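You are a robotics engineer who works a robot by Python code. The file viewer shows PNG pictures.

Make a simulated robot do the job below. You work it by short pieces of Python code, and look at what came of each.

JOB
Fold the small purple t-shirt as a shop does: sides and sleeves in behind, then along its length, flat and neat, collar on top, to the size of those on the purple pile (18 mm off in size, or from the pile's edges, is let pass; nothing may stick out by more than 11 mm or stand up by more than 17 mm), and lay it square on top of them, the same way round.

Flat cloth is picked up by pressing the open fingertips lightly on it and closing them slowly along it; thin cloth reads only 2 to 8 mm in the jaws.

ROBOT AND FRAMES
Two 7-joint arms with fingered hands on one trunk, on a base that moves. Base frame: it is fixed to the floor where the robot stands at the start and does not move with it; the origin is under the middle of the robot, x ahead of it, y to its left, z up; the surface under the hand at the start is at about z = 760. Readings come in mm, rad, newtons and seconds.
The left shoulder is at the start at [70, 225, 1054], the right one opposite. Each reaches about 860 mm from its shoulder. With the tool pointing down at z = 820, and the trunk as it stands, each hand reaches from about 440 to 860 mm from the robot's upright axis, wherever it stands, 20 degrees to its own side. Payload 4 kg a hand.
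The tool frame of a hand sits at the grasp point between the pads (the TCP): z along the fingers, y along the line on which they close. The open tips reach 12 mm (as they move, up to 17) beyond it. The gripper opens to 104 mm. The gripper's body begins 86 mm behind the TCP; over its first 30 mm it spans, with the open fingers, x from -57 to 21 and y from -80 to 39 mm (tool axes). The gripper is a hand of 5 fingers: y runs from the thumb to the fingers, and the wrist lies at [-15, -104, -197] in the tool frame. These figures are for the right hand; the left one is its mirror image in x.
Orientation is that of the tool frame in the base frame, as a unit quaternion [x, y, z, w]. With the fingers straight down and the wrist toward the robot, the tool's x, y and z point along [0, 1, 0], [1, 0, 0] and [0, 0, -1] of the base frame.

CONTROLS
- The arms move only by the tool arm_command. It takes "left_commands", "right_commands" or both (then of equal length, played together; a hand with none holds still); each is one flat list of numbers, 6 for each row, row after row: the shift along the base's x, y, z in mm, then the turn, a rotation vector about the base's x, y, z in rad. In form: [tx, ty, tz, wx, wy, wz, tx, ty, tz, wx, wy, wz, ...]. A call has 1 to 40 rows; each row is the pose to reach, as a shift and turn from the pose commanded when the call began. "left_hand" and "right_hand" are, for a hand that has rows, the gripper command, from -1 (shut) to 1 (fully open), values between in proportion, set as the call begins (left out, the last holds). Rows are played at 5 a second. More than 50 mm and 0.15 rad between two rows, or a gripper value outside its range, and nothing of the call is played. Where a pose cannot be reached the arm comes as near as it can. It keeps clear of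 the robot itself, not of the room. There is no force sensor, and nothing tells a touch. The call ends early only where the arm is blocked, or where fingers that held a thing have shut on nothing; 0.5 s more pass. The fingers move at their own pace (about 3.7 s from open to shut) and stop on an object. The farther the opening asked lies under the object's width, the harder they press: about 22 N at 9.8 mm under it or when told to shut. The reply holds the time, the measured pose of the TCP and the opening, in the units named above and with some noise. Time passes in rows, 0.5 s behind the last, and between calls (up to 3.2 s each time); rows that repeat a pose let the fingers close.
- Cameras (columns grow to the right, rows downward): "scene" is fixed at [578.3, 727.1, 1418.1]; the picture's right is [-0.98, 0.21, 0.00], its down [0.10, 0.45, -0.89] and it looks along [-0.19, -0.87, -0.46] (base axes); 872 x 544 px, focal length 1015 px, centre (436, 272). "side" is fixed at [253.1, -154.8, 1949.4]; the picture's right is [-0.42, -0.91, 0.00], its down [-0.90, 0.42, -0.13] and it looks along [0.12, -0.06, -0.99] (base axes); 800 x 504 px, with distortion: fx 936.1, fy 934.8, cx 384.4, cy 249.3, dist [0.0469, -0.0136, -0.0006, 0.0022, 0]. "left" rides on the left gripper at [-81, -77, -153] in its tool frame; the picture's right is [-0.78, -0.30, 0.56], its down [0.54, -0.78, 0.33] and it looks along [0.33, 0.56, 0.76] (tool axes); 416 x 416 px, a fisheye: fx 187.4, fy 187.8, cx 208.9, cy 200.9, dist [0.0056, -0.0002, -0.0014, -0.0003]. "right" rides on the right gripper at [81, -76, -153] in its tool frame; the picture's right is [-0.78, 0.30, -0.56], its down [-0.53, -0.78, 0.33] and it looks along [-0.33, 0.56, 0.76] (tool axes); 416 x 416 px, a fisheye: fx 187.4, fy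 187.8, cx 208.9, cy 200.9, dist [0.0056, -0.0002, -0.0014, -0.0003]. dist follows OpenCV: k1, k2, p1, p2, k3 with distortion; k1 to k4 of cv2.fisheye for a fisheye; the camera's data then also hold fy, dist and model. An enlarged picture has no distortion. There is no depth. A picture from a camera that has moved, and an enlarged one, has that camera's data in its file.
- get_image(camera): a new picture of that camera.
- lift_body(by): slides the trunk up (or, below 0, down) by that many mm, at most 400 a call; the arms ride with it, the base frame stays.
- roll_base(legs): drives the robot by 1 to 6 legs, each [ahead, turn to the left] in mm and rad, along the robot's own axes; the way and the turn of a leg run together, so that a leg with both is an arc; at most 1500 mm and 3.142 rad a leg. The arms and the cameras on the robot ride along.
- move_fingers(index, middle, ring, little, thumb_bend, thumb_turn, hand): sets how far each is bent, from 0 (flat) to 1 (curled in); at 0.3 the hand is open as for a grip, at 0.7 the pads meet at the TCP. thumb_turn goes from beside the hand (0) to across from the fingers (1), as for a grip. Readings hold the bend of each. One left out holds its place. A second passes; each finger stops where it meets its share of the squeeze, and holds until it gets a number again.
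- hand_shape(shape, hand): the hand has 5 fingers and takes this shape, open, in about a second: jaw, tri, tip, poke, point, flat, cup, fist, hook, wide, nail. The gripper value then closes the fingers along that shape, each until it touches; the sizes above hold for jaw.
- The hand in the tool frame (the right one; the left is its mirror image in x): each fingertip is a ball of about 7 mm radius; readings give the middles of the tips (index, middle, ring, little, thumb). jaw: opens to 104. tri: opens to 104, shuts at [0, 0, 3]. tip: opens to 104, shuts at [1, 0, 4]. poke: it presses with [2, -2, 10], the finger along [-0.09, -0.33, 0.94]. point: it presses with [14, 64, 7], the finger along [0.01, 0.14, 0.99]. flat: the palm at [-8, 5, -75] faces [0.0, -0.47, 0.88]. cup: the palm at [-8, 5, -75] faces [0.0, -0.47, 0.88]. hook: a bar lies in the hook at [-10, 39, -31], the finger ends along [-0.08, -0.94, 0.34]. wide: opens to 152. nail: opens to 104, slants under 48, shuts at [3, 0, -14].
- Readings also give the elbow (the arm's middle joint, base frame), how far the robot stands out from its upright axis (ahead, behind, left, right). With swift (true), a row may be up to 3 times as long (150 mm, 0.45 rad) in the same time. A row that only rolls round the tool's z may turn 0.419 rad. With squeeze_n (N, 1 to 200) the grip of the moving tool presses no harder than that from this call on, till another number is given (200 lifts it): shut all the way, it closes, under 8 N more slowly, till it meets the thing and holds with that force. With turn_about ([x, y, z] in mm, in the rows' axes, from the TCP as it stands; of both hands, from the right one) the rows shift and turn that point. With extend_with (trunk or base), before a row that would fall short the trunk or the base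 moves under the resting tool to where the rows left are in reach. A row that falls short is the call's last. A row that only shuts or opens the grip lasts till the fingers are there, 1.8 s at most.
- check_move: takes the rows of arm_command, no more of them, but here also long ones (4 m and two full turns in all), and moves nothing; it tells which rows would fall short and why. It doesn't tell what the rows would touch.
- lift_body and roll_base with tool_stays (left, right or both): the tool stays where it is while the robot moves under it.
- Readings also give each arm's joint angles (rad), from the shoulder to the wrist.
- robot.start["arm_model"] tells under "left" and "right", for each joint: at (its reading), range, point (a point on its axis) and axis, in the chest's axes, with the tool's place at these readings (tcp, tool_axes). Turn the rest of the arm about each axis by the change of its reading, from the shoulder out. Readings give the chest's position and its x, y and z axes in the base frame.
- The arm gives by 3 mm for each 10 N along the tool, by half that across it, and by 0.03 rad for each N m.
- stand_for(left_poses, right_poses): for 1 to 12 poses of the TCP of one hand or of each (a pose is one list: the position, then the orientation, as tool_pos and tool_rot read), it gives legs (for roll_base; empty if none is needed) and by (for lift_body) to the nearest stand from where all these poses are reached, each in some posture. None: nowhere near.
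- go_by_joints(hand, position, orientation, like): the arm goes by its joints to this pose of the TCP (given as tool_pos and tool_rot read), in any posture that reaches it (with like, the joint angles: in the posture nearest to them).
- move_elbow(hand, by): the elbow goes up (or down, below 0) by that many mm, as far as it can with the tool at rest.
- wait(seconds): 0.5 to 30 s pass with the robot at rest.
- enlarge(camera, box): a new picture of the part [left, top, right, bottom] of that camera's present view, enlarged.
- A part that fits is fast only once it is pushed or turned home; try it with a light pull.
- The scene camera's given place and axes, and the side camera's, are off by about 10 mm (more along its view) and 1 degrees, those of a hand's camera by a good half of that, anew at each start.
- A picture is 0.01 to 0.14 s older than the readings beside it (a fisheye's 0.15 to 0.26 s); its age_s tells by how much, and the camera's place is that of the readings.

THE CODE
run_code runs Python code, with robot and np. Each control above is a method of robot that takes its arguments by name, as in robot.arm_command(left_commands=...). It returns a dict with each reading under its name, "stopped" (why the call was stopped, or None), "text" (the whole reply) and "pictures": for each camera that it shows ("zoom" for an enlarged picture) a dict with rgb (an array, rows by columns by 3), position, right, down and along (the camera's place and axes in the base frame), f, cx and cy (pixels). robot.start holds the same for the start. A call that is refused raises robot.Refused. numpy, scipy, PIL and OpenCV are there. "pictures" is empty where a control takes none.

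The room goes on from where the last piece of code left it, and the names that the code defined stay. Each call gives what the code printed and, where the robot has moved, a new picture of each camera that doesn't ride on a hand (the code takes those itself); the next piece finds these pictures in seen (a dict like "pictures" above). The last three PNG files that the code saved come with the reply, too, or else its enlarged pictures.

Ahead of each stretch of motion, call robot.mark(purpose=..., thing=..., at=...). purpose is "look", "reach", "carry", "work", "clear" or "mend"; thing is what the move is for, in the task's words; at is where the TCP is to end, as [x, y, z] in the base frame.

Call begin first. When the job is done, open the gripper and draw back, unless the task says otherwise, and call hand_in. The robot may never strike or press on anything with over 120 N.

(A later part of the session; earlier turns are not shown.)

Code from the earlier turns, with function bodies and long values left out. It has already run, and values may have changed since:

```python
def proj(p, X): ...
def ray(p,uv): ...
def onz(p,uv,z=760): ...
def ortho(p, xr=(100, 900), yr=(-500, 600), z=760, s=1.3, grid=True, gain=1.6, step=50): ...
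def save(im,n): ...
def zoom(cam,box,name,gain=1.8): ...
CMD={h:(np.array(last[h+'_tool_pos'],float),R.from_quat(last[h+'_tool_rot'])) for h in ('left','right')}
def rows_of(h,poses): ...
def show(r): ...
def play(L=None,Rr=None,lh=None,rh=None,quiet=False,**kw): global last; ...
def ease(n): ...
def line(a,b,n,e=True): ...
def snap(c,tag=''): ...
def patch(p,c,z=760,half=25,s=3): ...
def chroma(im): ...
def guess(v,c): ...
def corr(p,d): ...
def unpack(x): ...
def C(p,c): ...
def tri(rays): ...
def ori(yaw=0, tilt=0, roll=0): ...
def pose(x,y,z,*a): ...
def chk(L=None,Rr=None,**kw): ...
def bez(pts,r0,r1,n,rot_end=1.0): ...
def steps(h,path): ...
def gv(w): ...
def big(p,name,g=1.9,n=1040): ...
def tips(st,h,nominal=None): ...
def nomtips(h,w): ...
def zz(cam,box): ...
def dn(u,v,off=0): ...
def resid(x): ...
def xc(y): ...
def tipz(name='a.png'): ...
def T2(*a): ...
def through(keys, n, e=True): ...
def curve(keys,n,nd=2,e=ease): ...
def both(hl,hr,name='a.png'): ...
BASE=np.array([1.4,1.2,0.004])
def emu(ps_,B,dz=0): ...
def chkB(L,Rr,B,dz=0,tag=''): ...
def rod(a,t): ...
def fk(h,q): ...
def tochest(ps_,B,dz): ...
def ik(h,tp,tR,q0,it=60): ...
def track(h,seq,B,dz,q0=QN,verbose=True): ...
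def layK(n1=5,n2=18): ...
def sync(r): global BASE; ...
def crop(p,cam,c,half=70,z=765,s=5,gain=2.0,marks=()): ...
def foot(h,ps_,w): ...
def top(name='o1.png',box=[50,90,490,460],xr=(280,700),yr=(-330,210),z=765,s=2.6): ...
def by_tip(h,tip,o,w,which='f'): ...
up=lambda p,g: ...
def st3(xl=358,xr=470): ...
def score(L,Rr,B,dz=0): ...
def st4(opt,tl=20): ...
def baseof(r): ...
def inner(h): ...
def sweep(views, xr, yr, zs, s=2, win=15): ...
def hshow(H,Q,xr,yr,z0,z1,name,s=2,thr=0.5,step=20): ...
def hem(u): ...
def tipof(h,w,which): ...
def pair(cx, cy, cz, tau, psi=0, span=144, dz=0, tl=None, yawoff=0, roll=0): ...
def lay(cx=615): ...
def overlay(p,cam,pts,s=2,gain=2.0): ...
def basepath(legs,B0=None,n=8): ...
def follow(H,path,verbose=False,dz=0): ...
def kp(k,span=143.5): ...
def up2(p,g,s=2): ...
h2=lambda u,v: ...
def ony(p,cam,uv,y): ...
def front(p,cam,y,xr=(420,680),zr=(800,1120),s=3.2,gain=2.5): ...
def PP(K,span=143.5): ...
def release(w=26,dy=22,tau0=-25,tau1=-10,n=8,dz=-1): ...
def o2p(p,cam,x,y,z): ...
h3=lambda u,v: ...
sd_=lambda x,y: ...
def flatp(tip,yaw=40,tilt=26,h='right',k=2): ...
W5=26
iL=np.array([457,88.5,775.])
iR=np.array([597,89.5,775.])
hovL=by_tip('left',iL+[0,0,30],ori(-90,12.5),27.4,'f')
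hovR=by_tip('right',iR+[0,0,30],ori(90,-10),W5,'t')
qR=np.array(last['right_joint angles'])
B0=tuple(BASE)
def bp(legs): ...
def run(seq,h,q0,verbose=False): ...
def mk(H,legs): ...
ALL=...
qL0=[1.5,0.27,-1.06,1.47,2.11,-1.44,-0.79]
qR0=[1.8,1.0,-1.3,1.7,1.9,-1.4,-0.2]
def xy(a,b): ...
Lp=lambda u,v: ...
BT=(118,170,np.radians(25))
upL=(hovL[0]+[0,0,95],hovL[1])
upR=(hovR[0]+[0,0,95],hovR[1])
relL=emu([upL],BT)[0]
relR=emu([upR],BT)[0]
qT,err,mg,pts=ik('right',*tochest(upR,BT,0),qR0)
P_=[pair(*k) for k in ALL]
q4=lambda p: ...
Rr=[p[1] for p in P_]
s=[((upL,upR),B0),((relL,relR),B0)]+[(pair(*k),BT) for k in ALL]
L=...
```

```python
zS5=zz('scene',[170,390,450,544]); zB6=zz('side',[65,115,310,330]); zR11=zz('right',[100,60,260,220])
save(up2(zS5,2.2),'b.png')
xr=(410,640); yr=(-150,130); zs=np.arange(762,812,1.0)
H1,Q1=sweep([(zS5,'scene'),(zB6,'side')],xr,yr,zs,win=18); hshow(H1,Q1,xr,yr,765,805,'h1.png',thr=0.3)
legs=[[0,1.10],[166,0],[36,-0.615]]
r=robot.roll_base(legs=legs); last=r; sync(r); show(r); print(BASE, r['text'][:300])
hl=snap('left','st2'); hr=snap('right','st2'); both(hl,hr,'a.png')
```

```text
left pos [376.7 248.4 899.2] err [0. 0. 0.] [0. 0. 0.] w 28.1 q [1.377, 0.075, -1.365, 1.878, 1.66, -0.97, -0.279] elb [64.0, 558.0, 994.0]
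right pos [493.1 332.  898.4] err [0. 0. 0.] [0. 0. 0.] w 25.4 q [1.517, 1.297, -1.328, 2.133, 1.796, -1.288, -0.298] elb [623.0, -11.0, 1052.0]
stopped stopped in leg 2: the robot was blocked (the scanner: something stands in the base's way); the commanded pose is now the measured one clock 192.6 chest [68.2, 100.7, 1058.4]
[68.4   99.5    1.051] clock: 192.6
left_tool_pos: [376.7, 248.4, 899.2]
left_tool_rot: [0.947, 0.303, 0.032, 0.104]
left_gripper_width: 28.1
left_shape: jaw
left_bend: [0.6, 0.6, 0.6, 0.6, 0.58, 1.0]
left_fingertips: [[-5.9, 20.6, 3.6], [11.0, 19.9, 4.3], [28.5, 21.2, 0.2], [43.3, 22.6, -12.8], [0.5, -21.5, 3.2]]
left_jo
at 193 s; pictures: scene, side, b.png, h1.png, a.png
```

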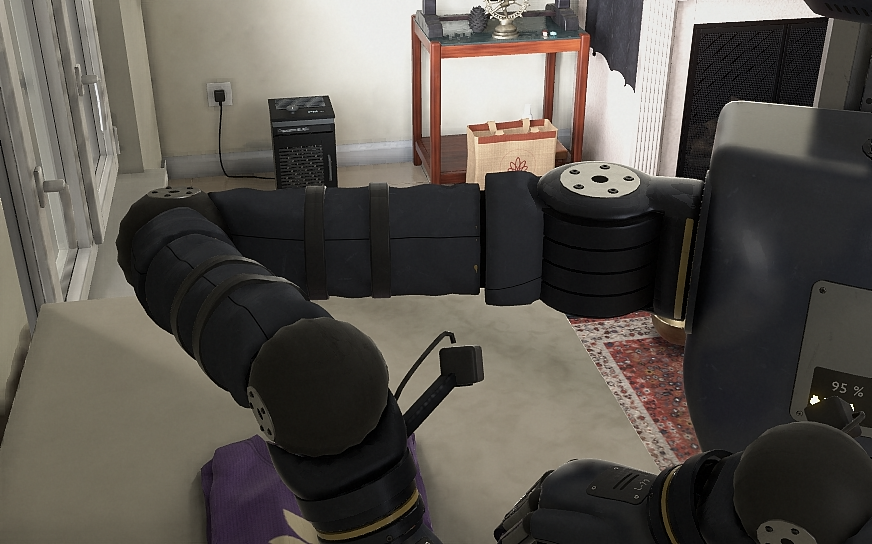

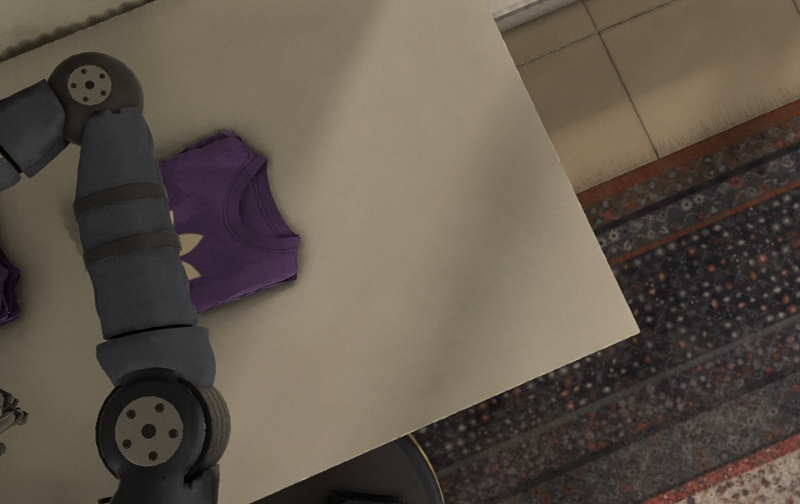

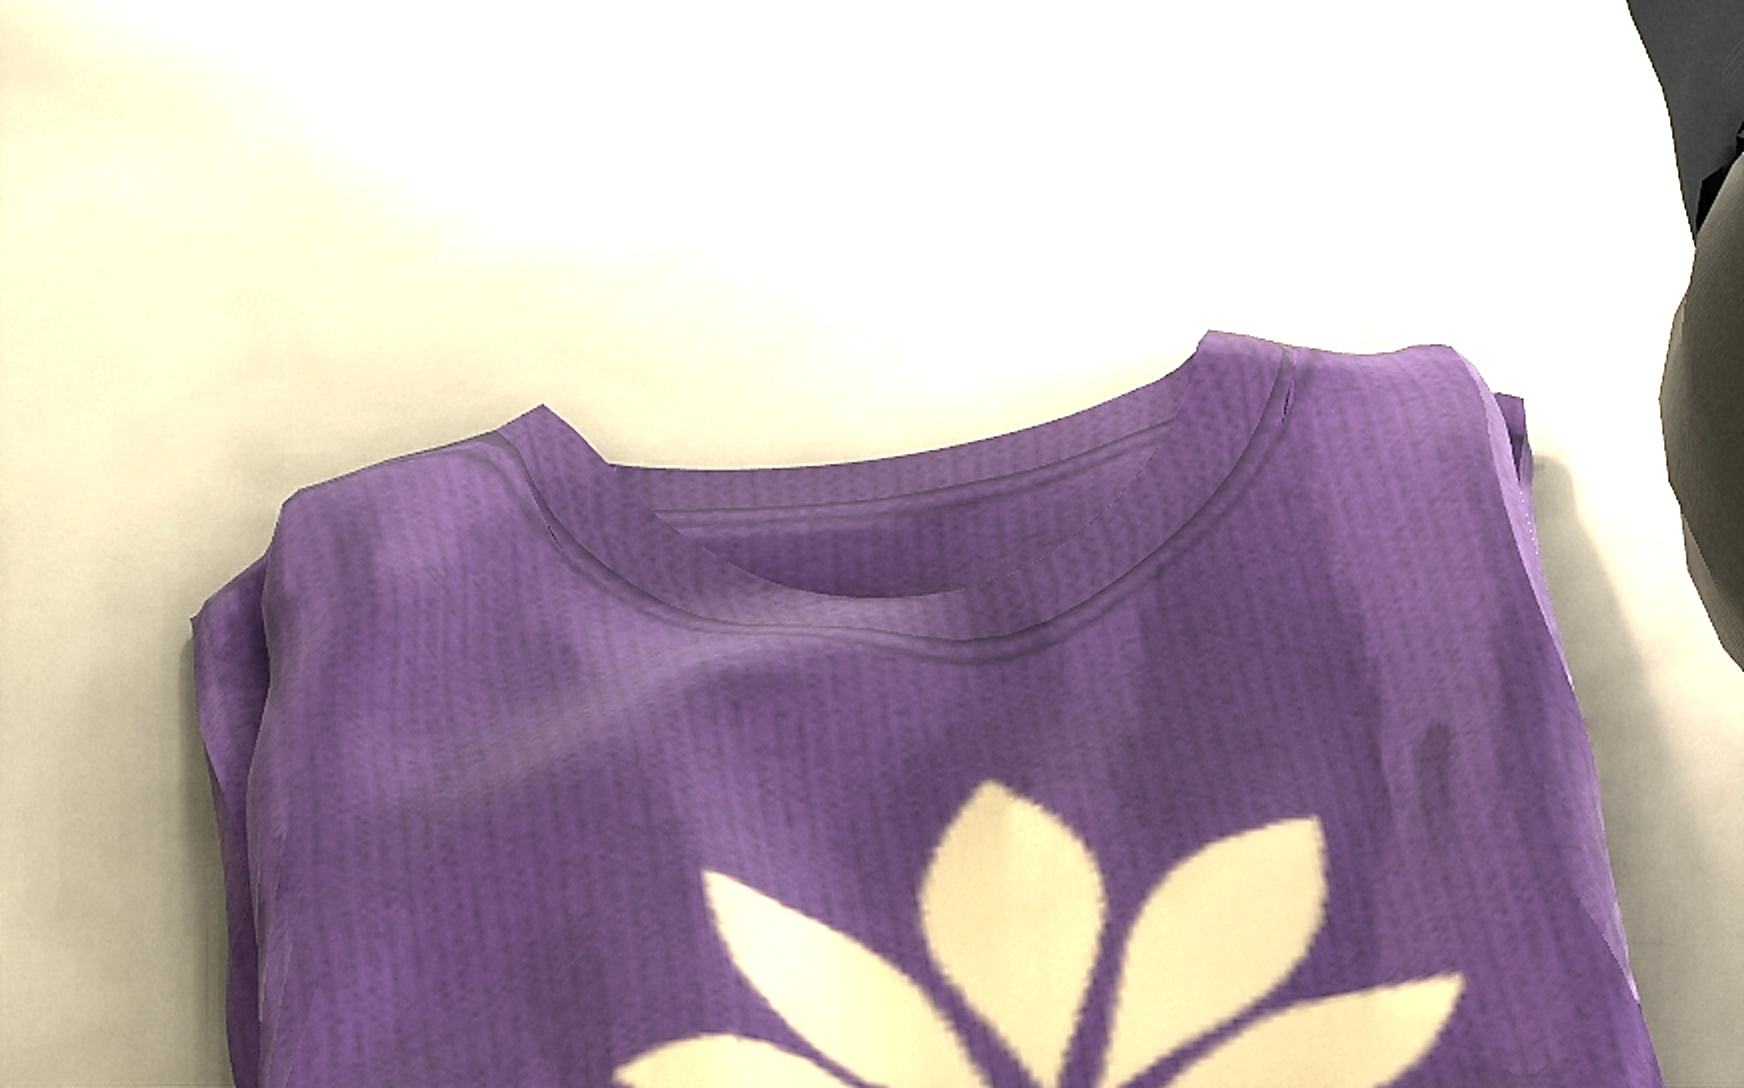

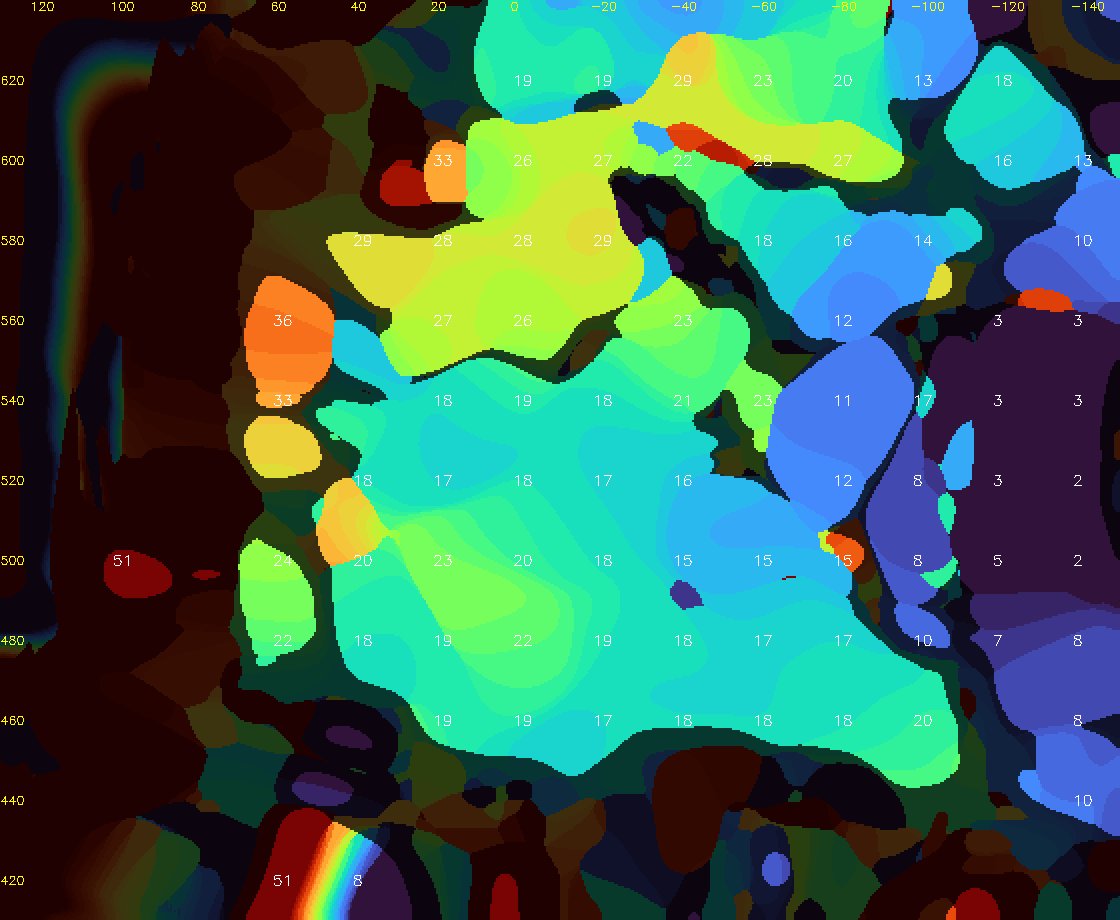

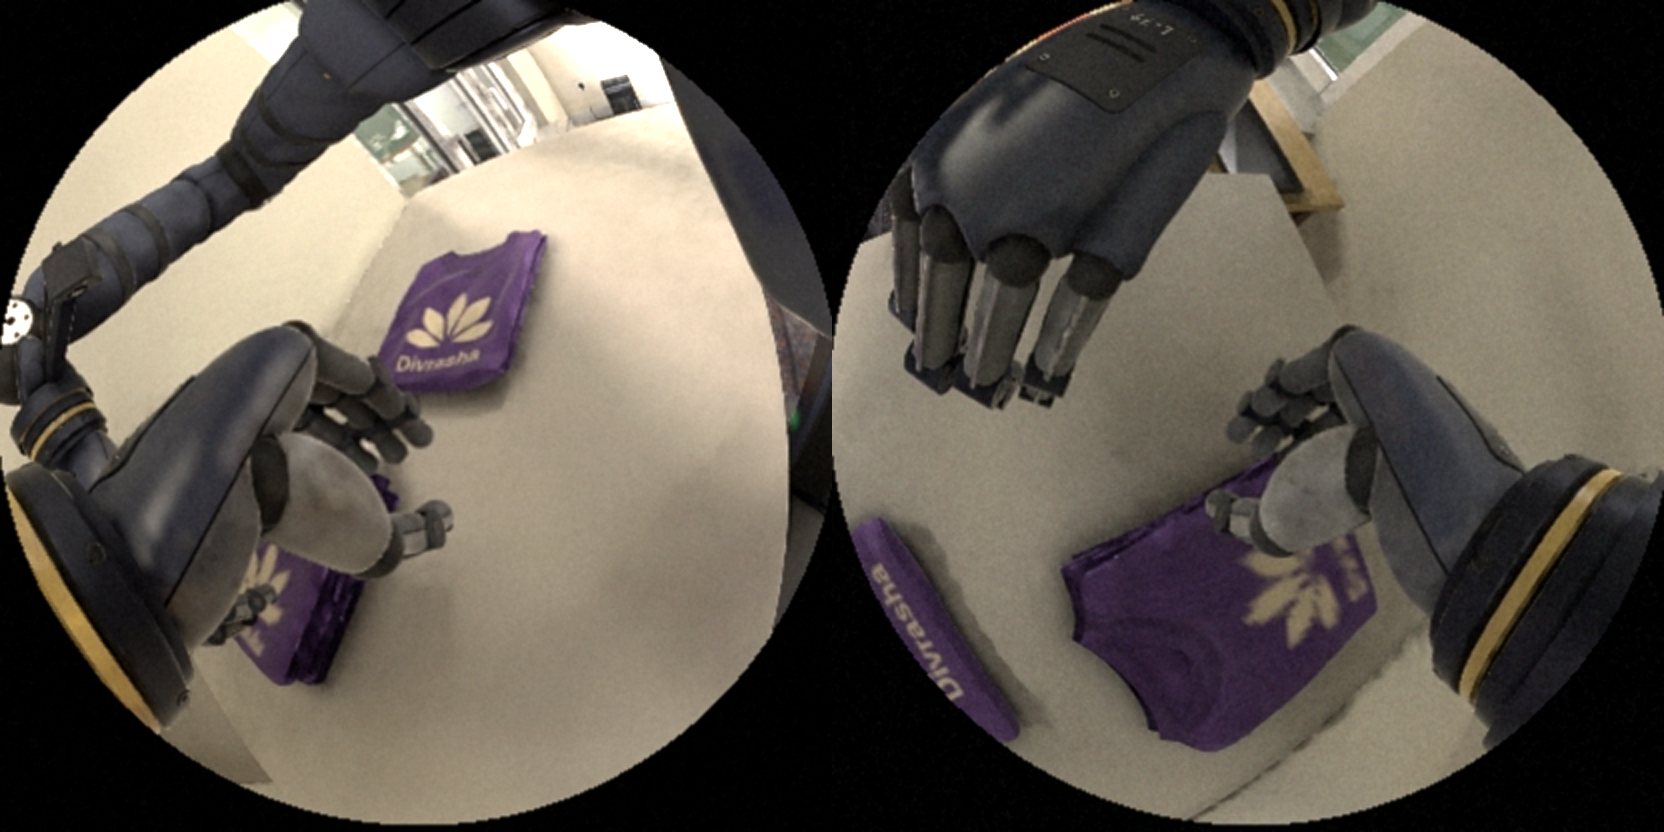

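```python
print(last['text'][-700:])
PICK=[(526,100,773,-18),(526,95,850,-15),(530,95,950,-8),(545,90,1050,0)]
def LAYS(t): return [(615,160,1060,-3),(615,230,1040,-10),(615,300,1016,-14),(615,370,930,min(-14,t+4)),(615,435,843,t),(615,470,845,-8)]
for x,y in ((68,100),(68,140),(68,180),(68,220),(60,250),(50,280)):
    for hd in (10,15,20,25,30,34,38,42):
        B=(x,y,np.radians(hd)); sp=[(pair(*k),B) for k in PICK]
        res=[run(sp,'left',qL0)[0],run(sp,'right',qR0)[0]]
        sl=[(pair(*k),B) for k in LAYS(-25)]; res.append(run(sl,'left',qL0)[0])
        for t in (-25,-15):
            sl=[(pair(*k),B) for k in LAYS(t)]; res.append(run(sl,'right',qR0)[0])
        if res[-1]!='fail' and res[2]!='fail': print(x,y,hd,'pickL,pickR,layL,layR25,layR15',res)
```

```text
right_gripper_width: 25.4
right_shape: jaw
right_bend: [0.59, 0.6, 0.6, 0.6, 0.6, 1.0]
right_fingertips: [[6.4, 20.3, 4.0], [-10.3, 20.4, 3.9], [-27.7, 20.0, 0.3], [-43.5, 22.8, -12.1], [0.2, -20.5, 3.0]]
right_joint angles: [1.517, 1.297, -1.328, 2.133, 1.796, -1.288, -0.298]
right_elbow: [623.0, -11.0, 1052.0]
trunk travel left (down, up): [-548.0, 392.0]
robot x, y, heading: [68.4, 99.5, 1.051]
stands out: [480.0, 270.0, 310.0, 610.0]
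chest position: [68.2, 100.7, 1058.4]
chest axes: [[0.4954, 0.8687, -0.0001], [-0.8687, 0.4954, 0.0002], [0.0002, 0.0, 1.0]]
stopped in leg 2: the robot was blocked (the scanner: something stands in the base's way); the commanded pose is now the measured one
68 100 34 pickL,pickR,layL,layR25,layR15 [0.19, 0.49, 0.16, 'fail', 0.38]
68 140 30 pickL,pickR,layL,layR25,layR15 [0.17, 0.5, 0.19, 'fail', 0.47]
68 140 34 pickL,pickR,layL,layR25,layR15 [0.09, 0.46, 0.08, 0.48, 0.48]
68 180 20 pickL,pickR,layL,layR25,layR15 [0.27, 0.51, 0.34, 'fail', 0.21]
68 180 25 pickL,pickR,layL,layR25,layR15 [0.17, 0.48, 0.22, 0.28, 0.46]
68 180 30 pickL,pickR,layL,layR25,layR15 [0.07, 0.44, 0.1, 0.46, 0.46]
68 220 15 pickL,pickR,layL,layR25,layR15 [0.26, 0.48, 0.36, 'fail', 0.23]
68 220 20 pickL,pickR,layL,layR25,layR15 [0.16, 0.46, 0.24, 0.29, 0.45]
68 220 25 pickL,pickR,layL,layR25,layR15 [0.06, 0.43, 0.12, 0.44, 0.44]
60 250 15 pickL,pickR,layL,layR25,layR15 [0.17, 0.44, 0.27, 0.13, 0.35]
60 250 20 pickL,pickR,layL,layR25,layR15 [0.06, 0.42, 0.15, 0.42, 0.42]
60 250 25 pickL,pickR,layL,layR25,layR15 ['fail', 0.38, 0.02, 0.41, 0.41]
50 280 10 pickL,pickR,layL,layR25,layR15 [0.17, 0.42, 0.29, 'fail', 0.21]
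50 280 15 pickL,pickR,layL,layR25,layR15 [0.06, 0.4, 0.16, 0.31, 0.39]
50 280 20 pickL,pickR,layL,layR25,layR15 ['fail', 0.37, 0.03, 0.39, 0.39]
at 193 s; pictures: none, as the robot has not moved
```

```python
for hd in (33,35,37):
    B=(68.4,99.5,np.radians(hd))
    for t in (-15,-20,-25):
        K=PICK+[(619,150,1060,-3),(619,230,1040,-8),(619,300,1016,-10),(619,370,930,-13),(619,438,843,t),(619,472,845,-6)]
        Pp=[pair(*k) for k in K]
        chkB([upL]+[p[0] for p in Pp],[upR]+[p[1] for p in Pp],B,tag=f'{hd} {t}')
    sl=[(pair(*k),B) for k in K[:-2]+[(619,438,843,-18)]]
    print(run(sl,'left',qL0),run(sl,'right',qR0))
```

```text
33 -15 [68.4  99.5   0.58] 0 -> every row is in reach
33 -20 [68.4  99.5   0.58] 0 -> right hand would fall short: row 10 (row 10: joint 4 at its end (1 is at the shoulder); short by 13.0 mm and 0.017 rad; another posture of the arm reaches the last pose; with extend_with the robot looks for a place from which the 
33 -25 [68.4  99.5   0.58] 0 -> right hand would fall short: row 10, 11 (row 10: the arm is stretched; short by 31.0 mm and 0.052 rad; another posture of the arm reaches the last pose; with extend_with the robot looks for a place from which the rows are in reach
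(0.16, (4, 2)) ('fail', 8, 24)
35 -15 [68.4  99.5   0.61] 0 -> every row is in reach
35 -20 [68.4  99.5   0.61] 0 -> every row is in reach
35 -25 [68.4  99.5   0.61] 0 -> right hand would fall short: row 10, 11 (row 10: the arm is stretched; short by 19.0 mm and 0.035 rad; another posture of the arm reaches the last pose; with extend_with the robot looks for a place from which the rows are in reach
(0.11, (4, 2)) (0.3, (8, 4))
37 -15 [68.4  99.5   0.65] 0 -> every row is in reach
37 -20 [68.4  99.5   0.65] 0 -> every row is in reach
37 -25 [68.4  99.5   0.65] 0 -> left hand would fall short: row 10 (row 10: joint 4 at its end (1 is at the shoulder); short by 8.0 mm and 0.017 rad; another posture of the arm reaches the last pose; with extend_with the robot looks for a place from which the ro / right hand would fall short: row 10 (row 10: the arm is stretched; short by 8.0 mm and 0.017 rad; another posture of the arm reaches the last pose; with extend_with the robot looks for a place from which the rows are in reach)
(0.05, (4, 2)) (0.46, (1, 4))
at 193 s; pictures: scene, side
```

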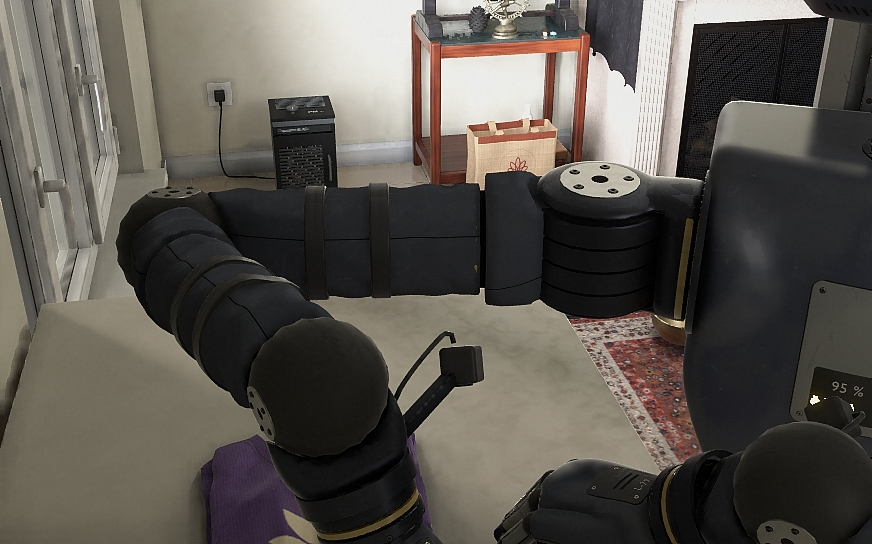

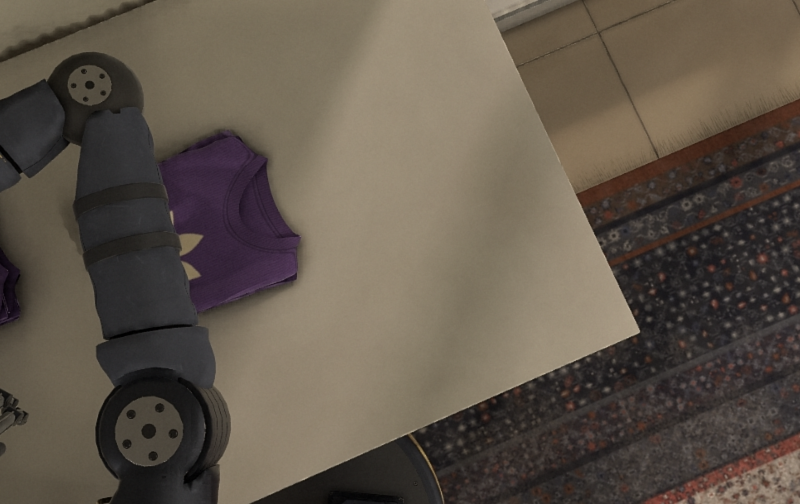

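```python
r=robot.roll_base(legs=[[0,-0.433]]); last=r; sync(r); show(r); print(BASE,np.degrees(BASE[2]))
if not r['stopped']:
    L=bez([CMD['left'][0],hovL[0]+[0,0,70],hovL[0]],CMD['left'][1],hovL[1],8); Rr=bez([CMD['right'][0],hovR[0]+[0,0,70],hovR[0]],CMD['right'][1],hovR[1],8)
    print(steps('left',L),steps('right',Rr)); t=chk(L,Rr)
    if t.startswith('every'):
        robot.mark(purpose='reach',thing='purple t-shirt, both corners of the length fold',at=[float(v) for v in hovR[0]-[0,0,30]])
        r=play(L,Rr)
        for h in('left','right'): print(np.round(tips(r,h),1).tolist())
        a,b=tipz('z.png')
        save(np.hstack([crop(a,'left',(465,105),z=773,s=5,marks=foot('left',hovL,27.4)),crop(b,'right',(590,105),z=773,s=5,gain=2.0,marks=foot('right',hovR,W5))]),'a.png')
```

```text
left pos [410.  104.9 899.1] err [0. 0. 0.] [0. 0. 0.] w 28.1 q [1.377, 0.075, -1.365, 1.878, 1.658, -0.97, -0.279] elb [256.0, 517.0, 994.0]
right pos [550.8 131.8 898.4] err [0. 0. 0.] [0. 0. 0.] w 25.4 q [1.515, 1.297, -1.328, 2.135, 1.796, -1.288, -0.298] elb [525.0, -234.0, 1052.0]
stopped None clock 194.9 chest [68.1, 100.7, 1058.4]
[ 69.9   102.9     0.617] 35.35149595957179
(np.float64(17.4), 0.029) (np.float64(18.0), 0.029)
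every row is in reach
left fingertips at the last pose, as now bent (base frame): [[448.0, 90.0, 805.0], [465.0, 90.0, 805.0], [482.0, 90.0, 809.0], [497.0, 90.0, 822.0], [454.0, 131.0, 797.0]]
right fingertips at the last pose, as now bent (base frame): [[591.0, 129.0, 797.0], [608.0, 129.0, 797.0], [624.0, 130.0, 801.0], [640.0, 135.0, 813.0], [597.0, 89.0, 805.0]]
left pos [454.3 109.7 804.1] err [-0.2 -0.1 -0.2] [-0.004  0.    -0.   ] w 28.1 q [1.183, -0.017, -1.41, 1.543, 1.765, -1.059, -0.806] elb [259.0, 481.0, 932.0]
right pos [596.9 109.8 804. ] err [-0.1 -0.2 -0.2] [0.002 0.004 0.002] w 25.4 q [1.312, 1.36, -1.419, 2.042, 1.621, -1.051, -0.314] elb [510.0, -252.0, 1034.0]
stopped None clock 197.3 chest [68.2, 100.5, 1058.4]
[[448.4, 88.8, 805.1], [465.3, 89.3, 804.3], [482.8, 89.0, 808.6], [497.6, 90.5, 821.6], [454.8, 130.0, 796.2]]
[[590.4, 129.1, 796.6], [607.1, 129.2, 796.6], [624.6, 129.5, 800.2], [640.4, 134.4, 811.8], [596.7, 89.1, 804.6]]
at 197 s; pictures: scene, side, z.png, a.png
```

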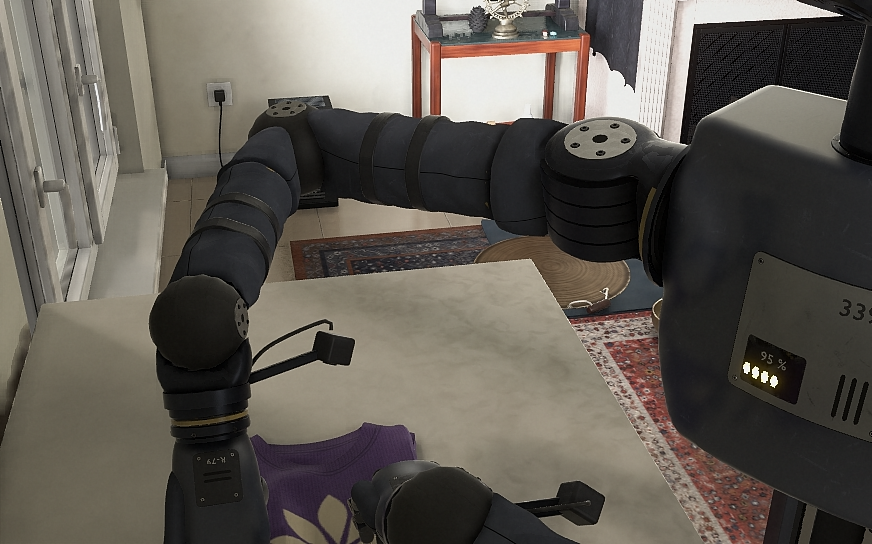

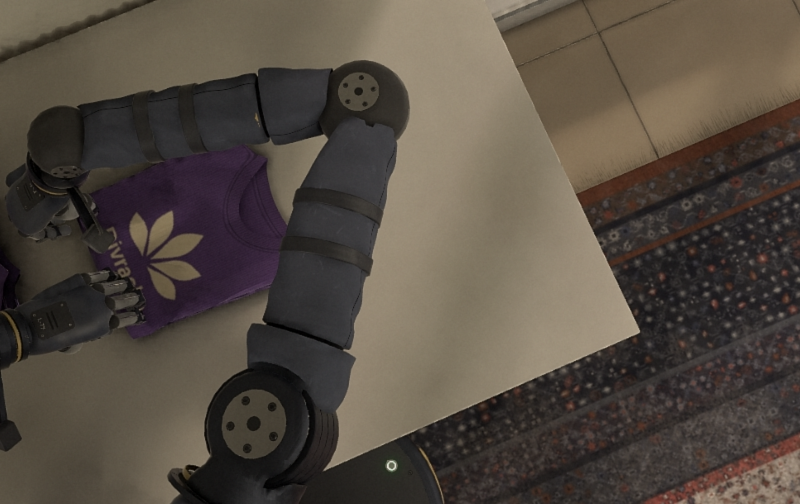

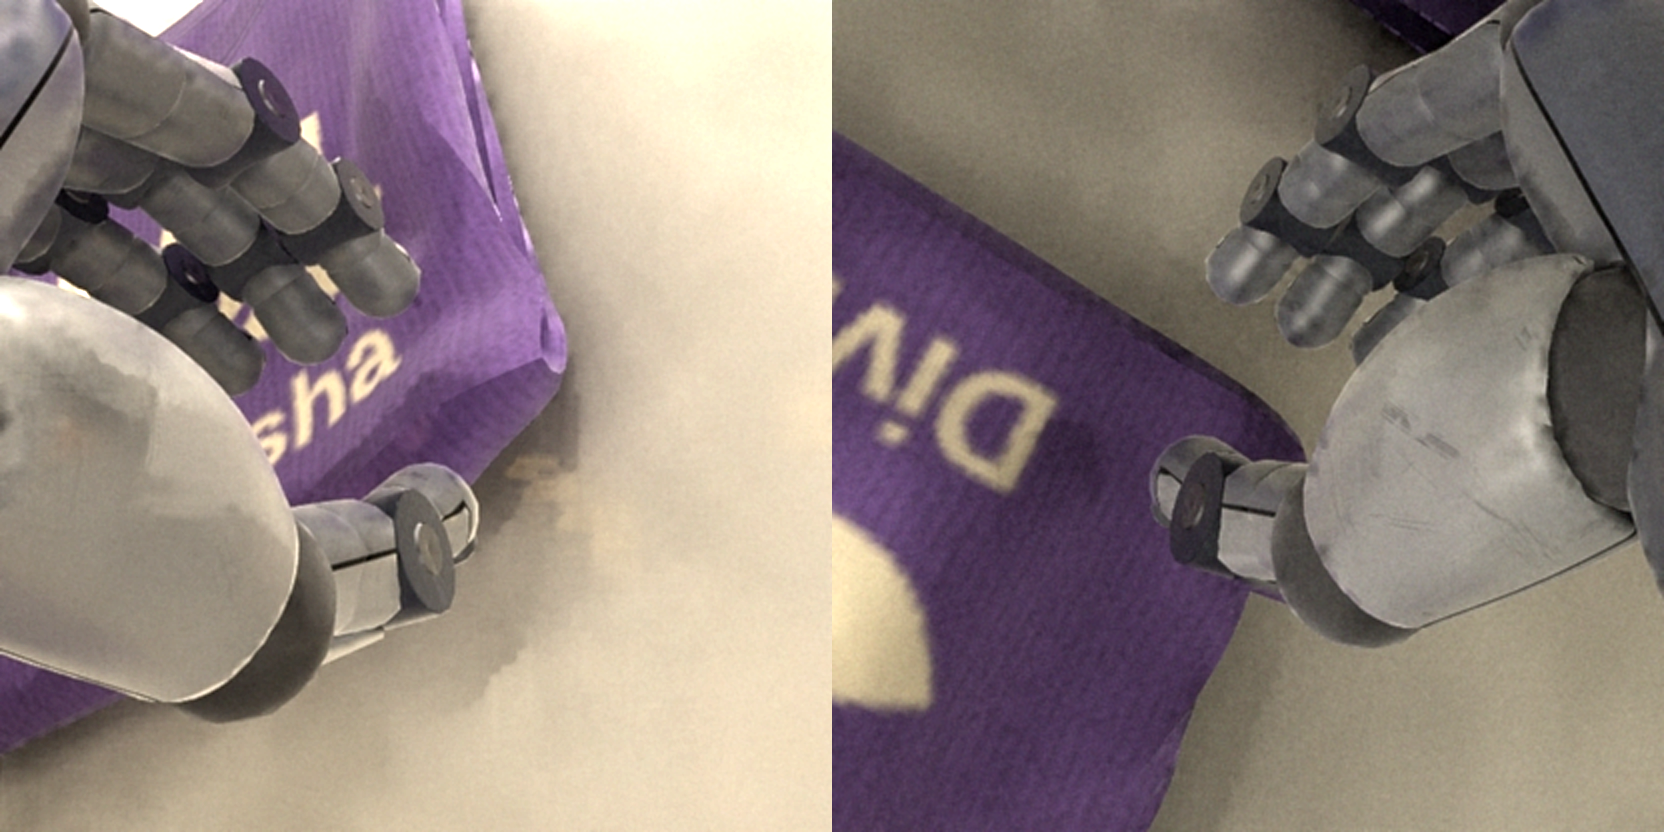

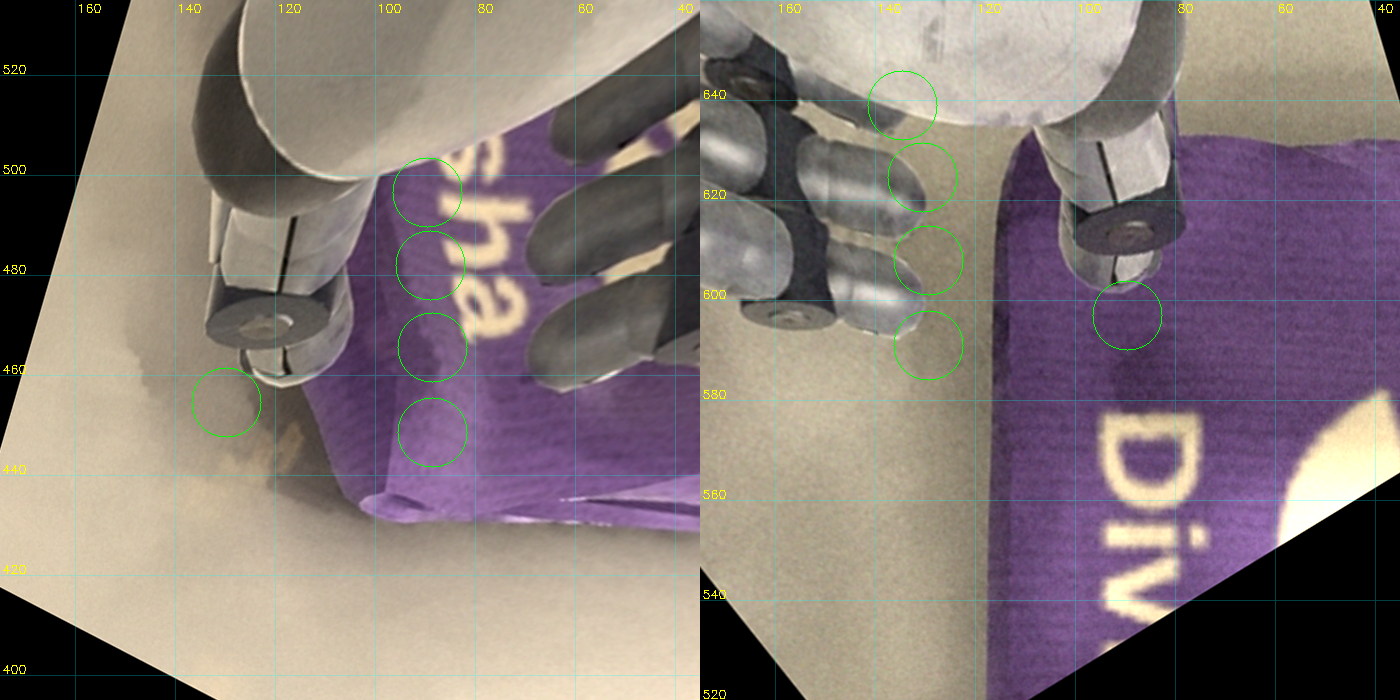

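```python
K=PICK+[(619,150,1060,-3),(619,230,1040,-8),(619,300,1016,-10),(619,370,930,-13),(619,438,843,-18),(619,472,845,-6)]
L,Rr=PP(K); t=chk(L,Rr)
if t.startswith('every'):
    pL=by_tip('left',iL,ori(-90,12.5),27.4,'f'); pR=by_tip('right',iR,ori(90,-10),W5,'t')
    r=play(line(CMD['left'],pL,5),line(CMD['right'],pR,5))
    for h in('left','right'): print(np.round(tips(r,h),1).tolist())
    tipz('z.png')
    L=[];Rr=[]
    for i in range(1,8):
        u=min(1,i/5)
        L.append(by_tip('left',iL-[0,0,2*u],ori(-90,12.5+6*u),max(4,27.4-5.6*i),'f')); Rr.append(by_tip('right',iR-[0,0,2*u],ori(90,-10-6*u),max(4,W5-5.6*i),'t'))
    r=play(L,Rr,lh=-1,rh=-1)
    for h in('left','right'): print(np.round(tips(r,h),1).tolist(),r[h+'_fingertips'])
    tipz('a.png')
    zB7=top('c.png',box=[40,110,380,380],xr=(380,680),yr=(-200,160),z=778,s=3.5)
```

```text
every row is in reach
left fingertips at the last pose, as now bent (base frame): [[541.0, 447.0, 848.0], [558.0, 447.0, 848.0], [575.0, 446.0, 852.0], [590.0, 445.0, 865.0], [547.0, 488.0, 844.0]]
right fingertips at the last pose, as now bent (base frame): [[685.0, 497.0, 843.0], [702.0, 497.0, 843.0], [718.0, 497.0, 847.0], [734.0, 502.0, 859.0], [691.0, 456.0, 848.0]]
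left pos [453.9 110.3 776.8] err [-0.6  0.5  2.5] [-0.004 -0.002  0.   ] w 28.5 q [1.145, -0.014, -1.447, 1.517, 1.752, -1.026, -0.855] elb [254.0, 479.0, 920.0]
right pos [597.  110.  775.6] err [0.  0.  1.4] [0.002 0.002 0.002] w 25.7 q [1.255, 1.347, -1.447, 2.023, 1.576, -0.984, -0.325] elb [512.0, -249.0, 1027.0]
stopped None clock 198.8 chest [67.6, 100.6, 1058.7]
[[448.0, 89.4, 777.8], [464.9, 89.9, 777.0], [482.4, 89.6, 781.3], [497.2, 91.1, 794.4], [453.7, 131.1, 769.8]]
[[590.5, 129.3, 768.2], [607.2, 129.4, 768.2], [624.7, 129.7, 771.8], [640.5, 134.6, 783.5], [596.8, 89.3, 776.2]]
left pos [452.9  98.5 778.3] err [-1.6 -0.1  4.6] [-0.002 -0.004 -0.001] w 0.0 q [1.079, -0.009, -1.408, 1.503, 1.796, -1.002, -0.932] elb [246.0, 476.0, 901.0]
right pos [596.1  99.2 775.6] err [-0.9 -0.   2.5] [ 0.     0.004 -0.001] w 0.0 q [1.279, 1.312, -1.45, 2.016, 1.536, -1.105, -0.274] elb [519.0, -240.0, 1026.0]
stopped None clock 200.8 chest [66.7, 100.5, 1058.6]
[[449.6, 91.5, 775.3], [463.9, 91.2, 776.3], [480.6, 97.0, 777.9], [496.0, 100.5, 790.6], [454.5, 108.6, 770.9]] [[-3.3, 5.7, 5.1], [11.0, 6.2, 4.3], [27.7, 1.2, 0.9], [43.1, 1.9, -12.1], [1.6, -11.9, 3.8]]
[[590.6, 102.6, 769.2], [607.9, 101.3, 769.3], [623.7, 99.0, 774.0], [639.1, 103.6, 786.9], [597.1, 86.6, 776.1]] [[5.5, 5.0, 5.2], [-11.8, 3.7, 5.4], [-27.6, 0.2, 1.5], [-43.0, 1.1, -12.2], [-1.0, -12.2, 3.0]]
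at 202 s; pictures: scene, side, z.png, a.png, c.png
```

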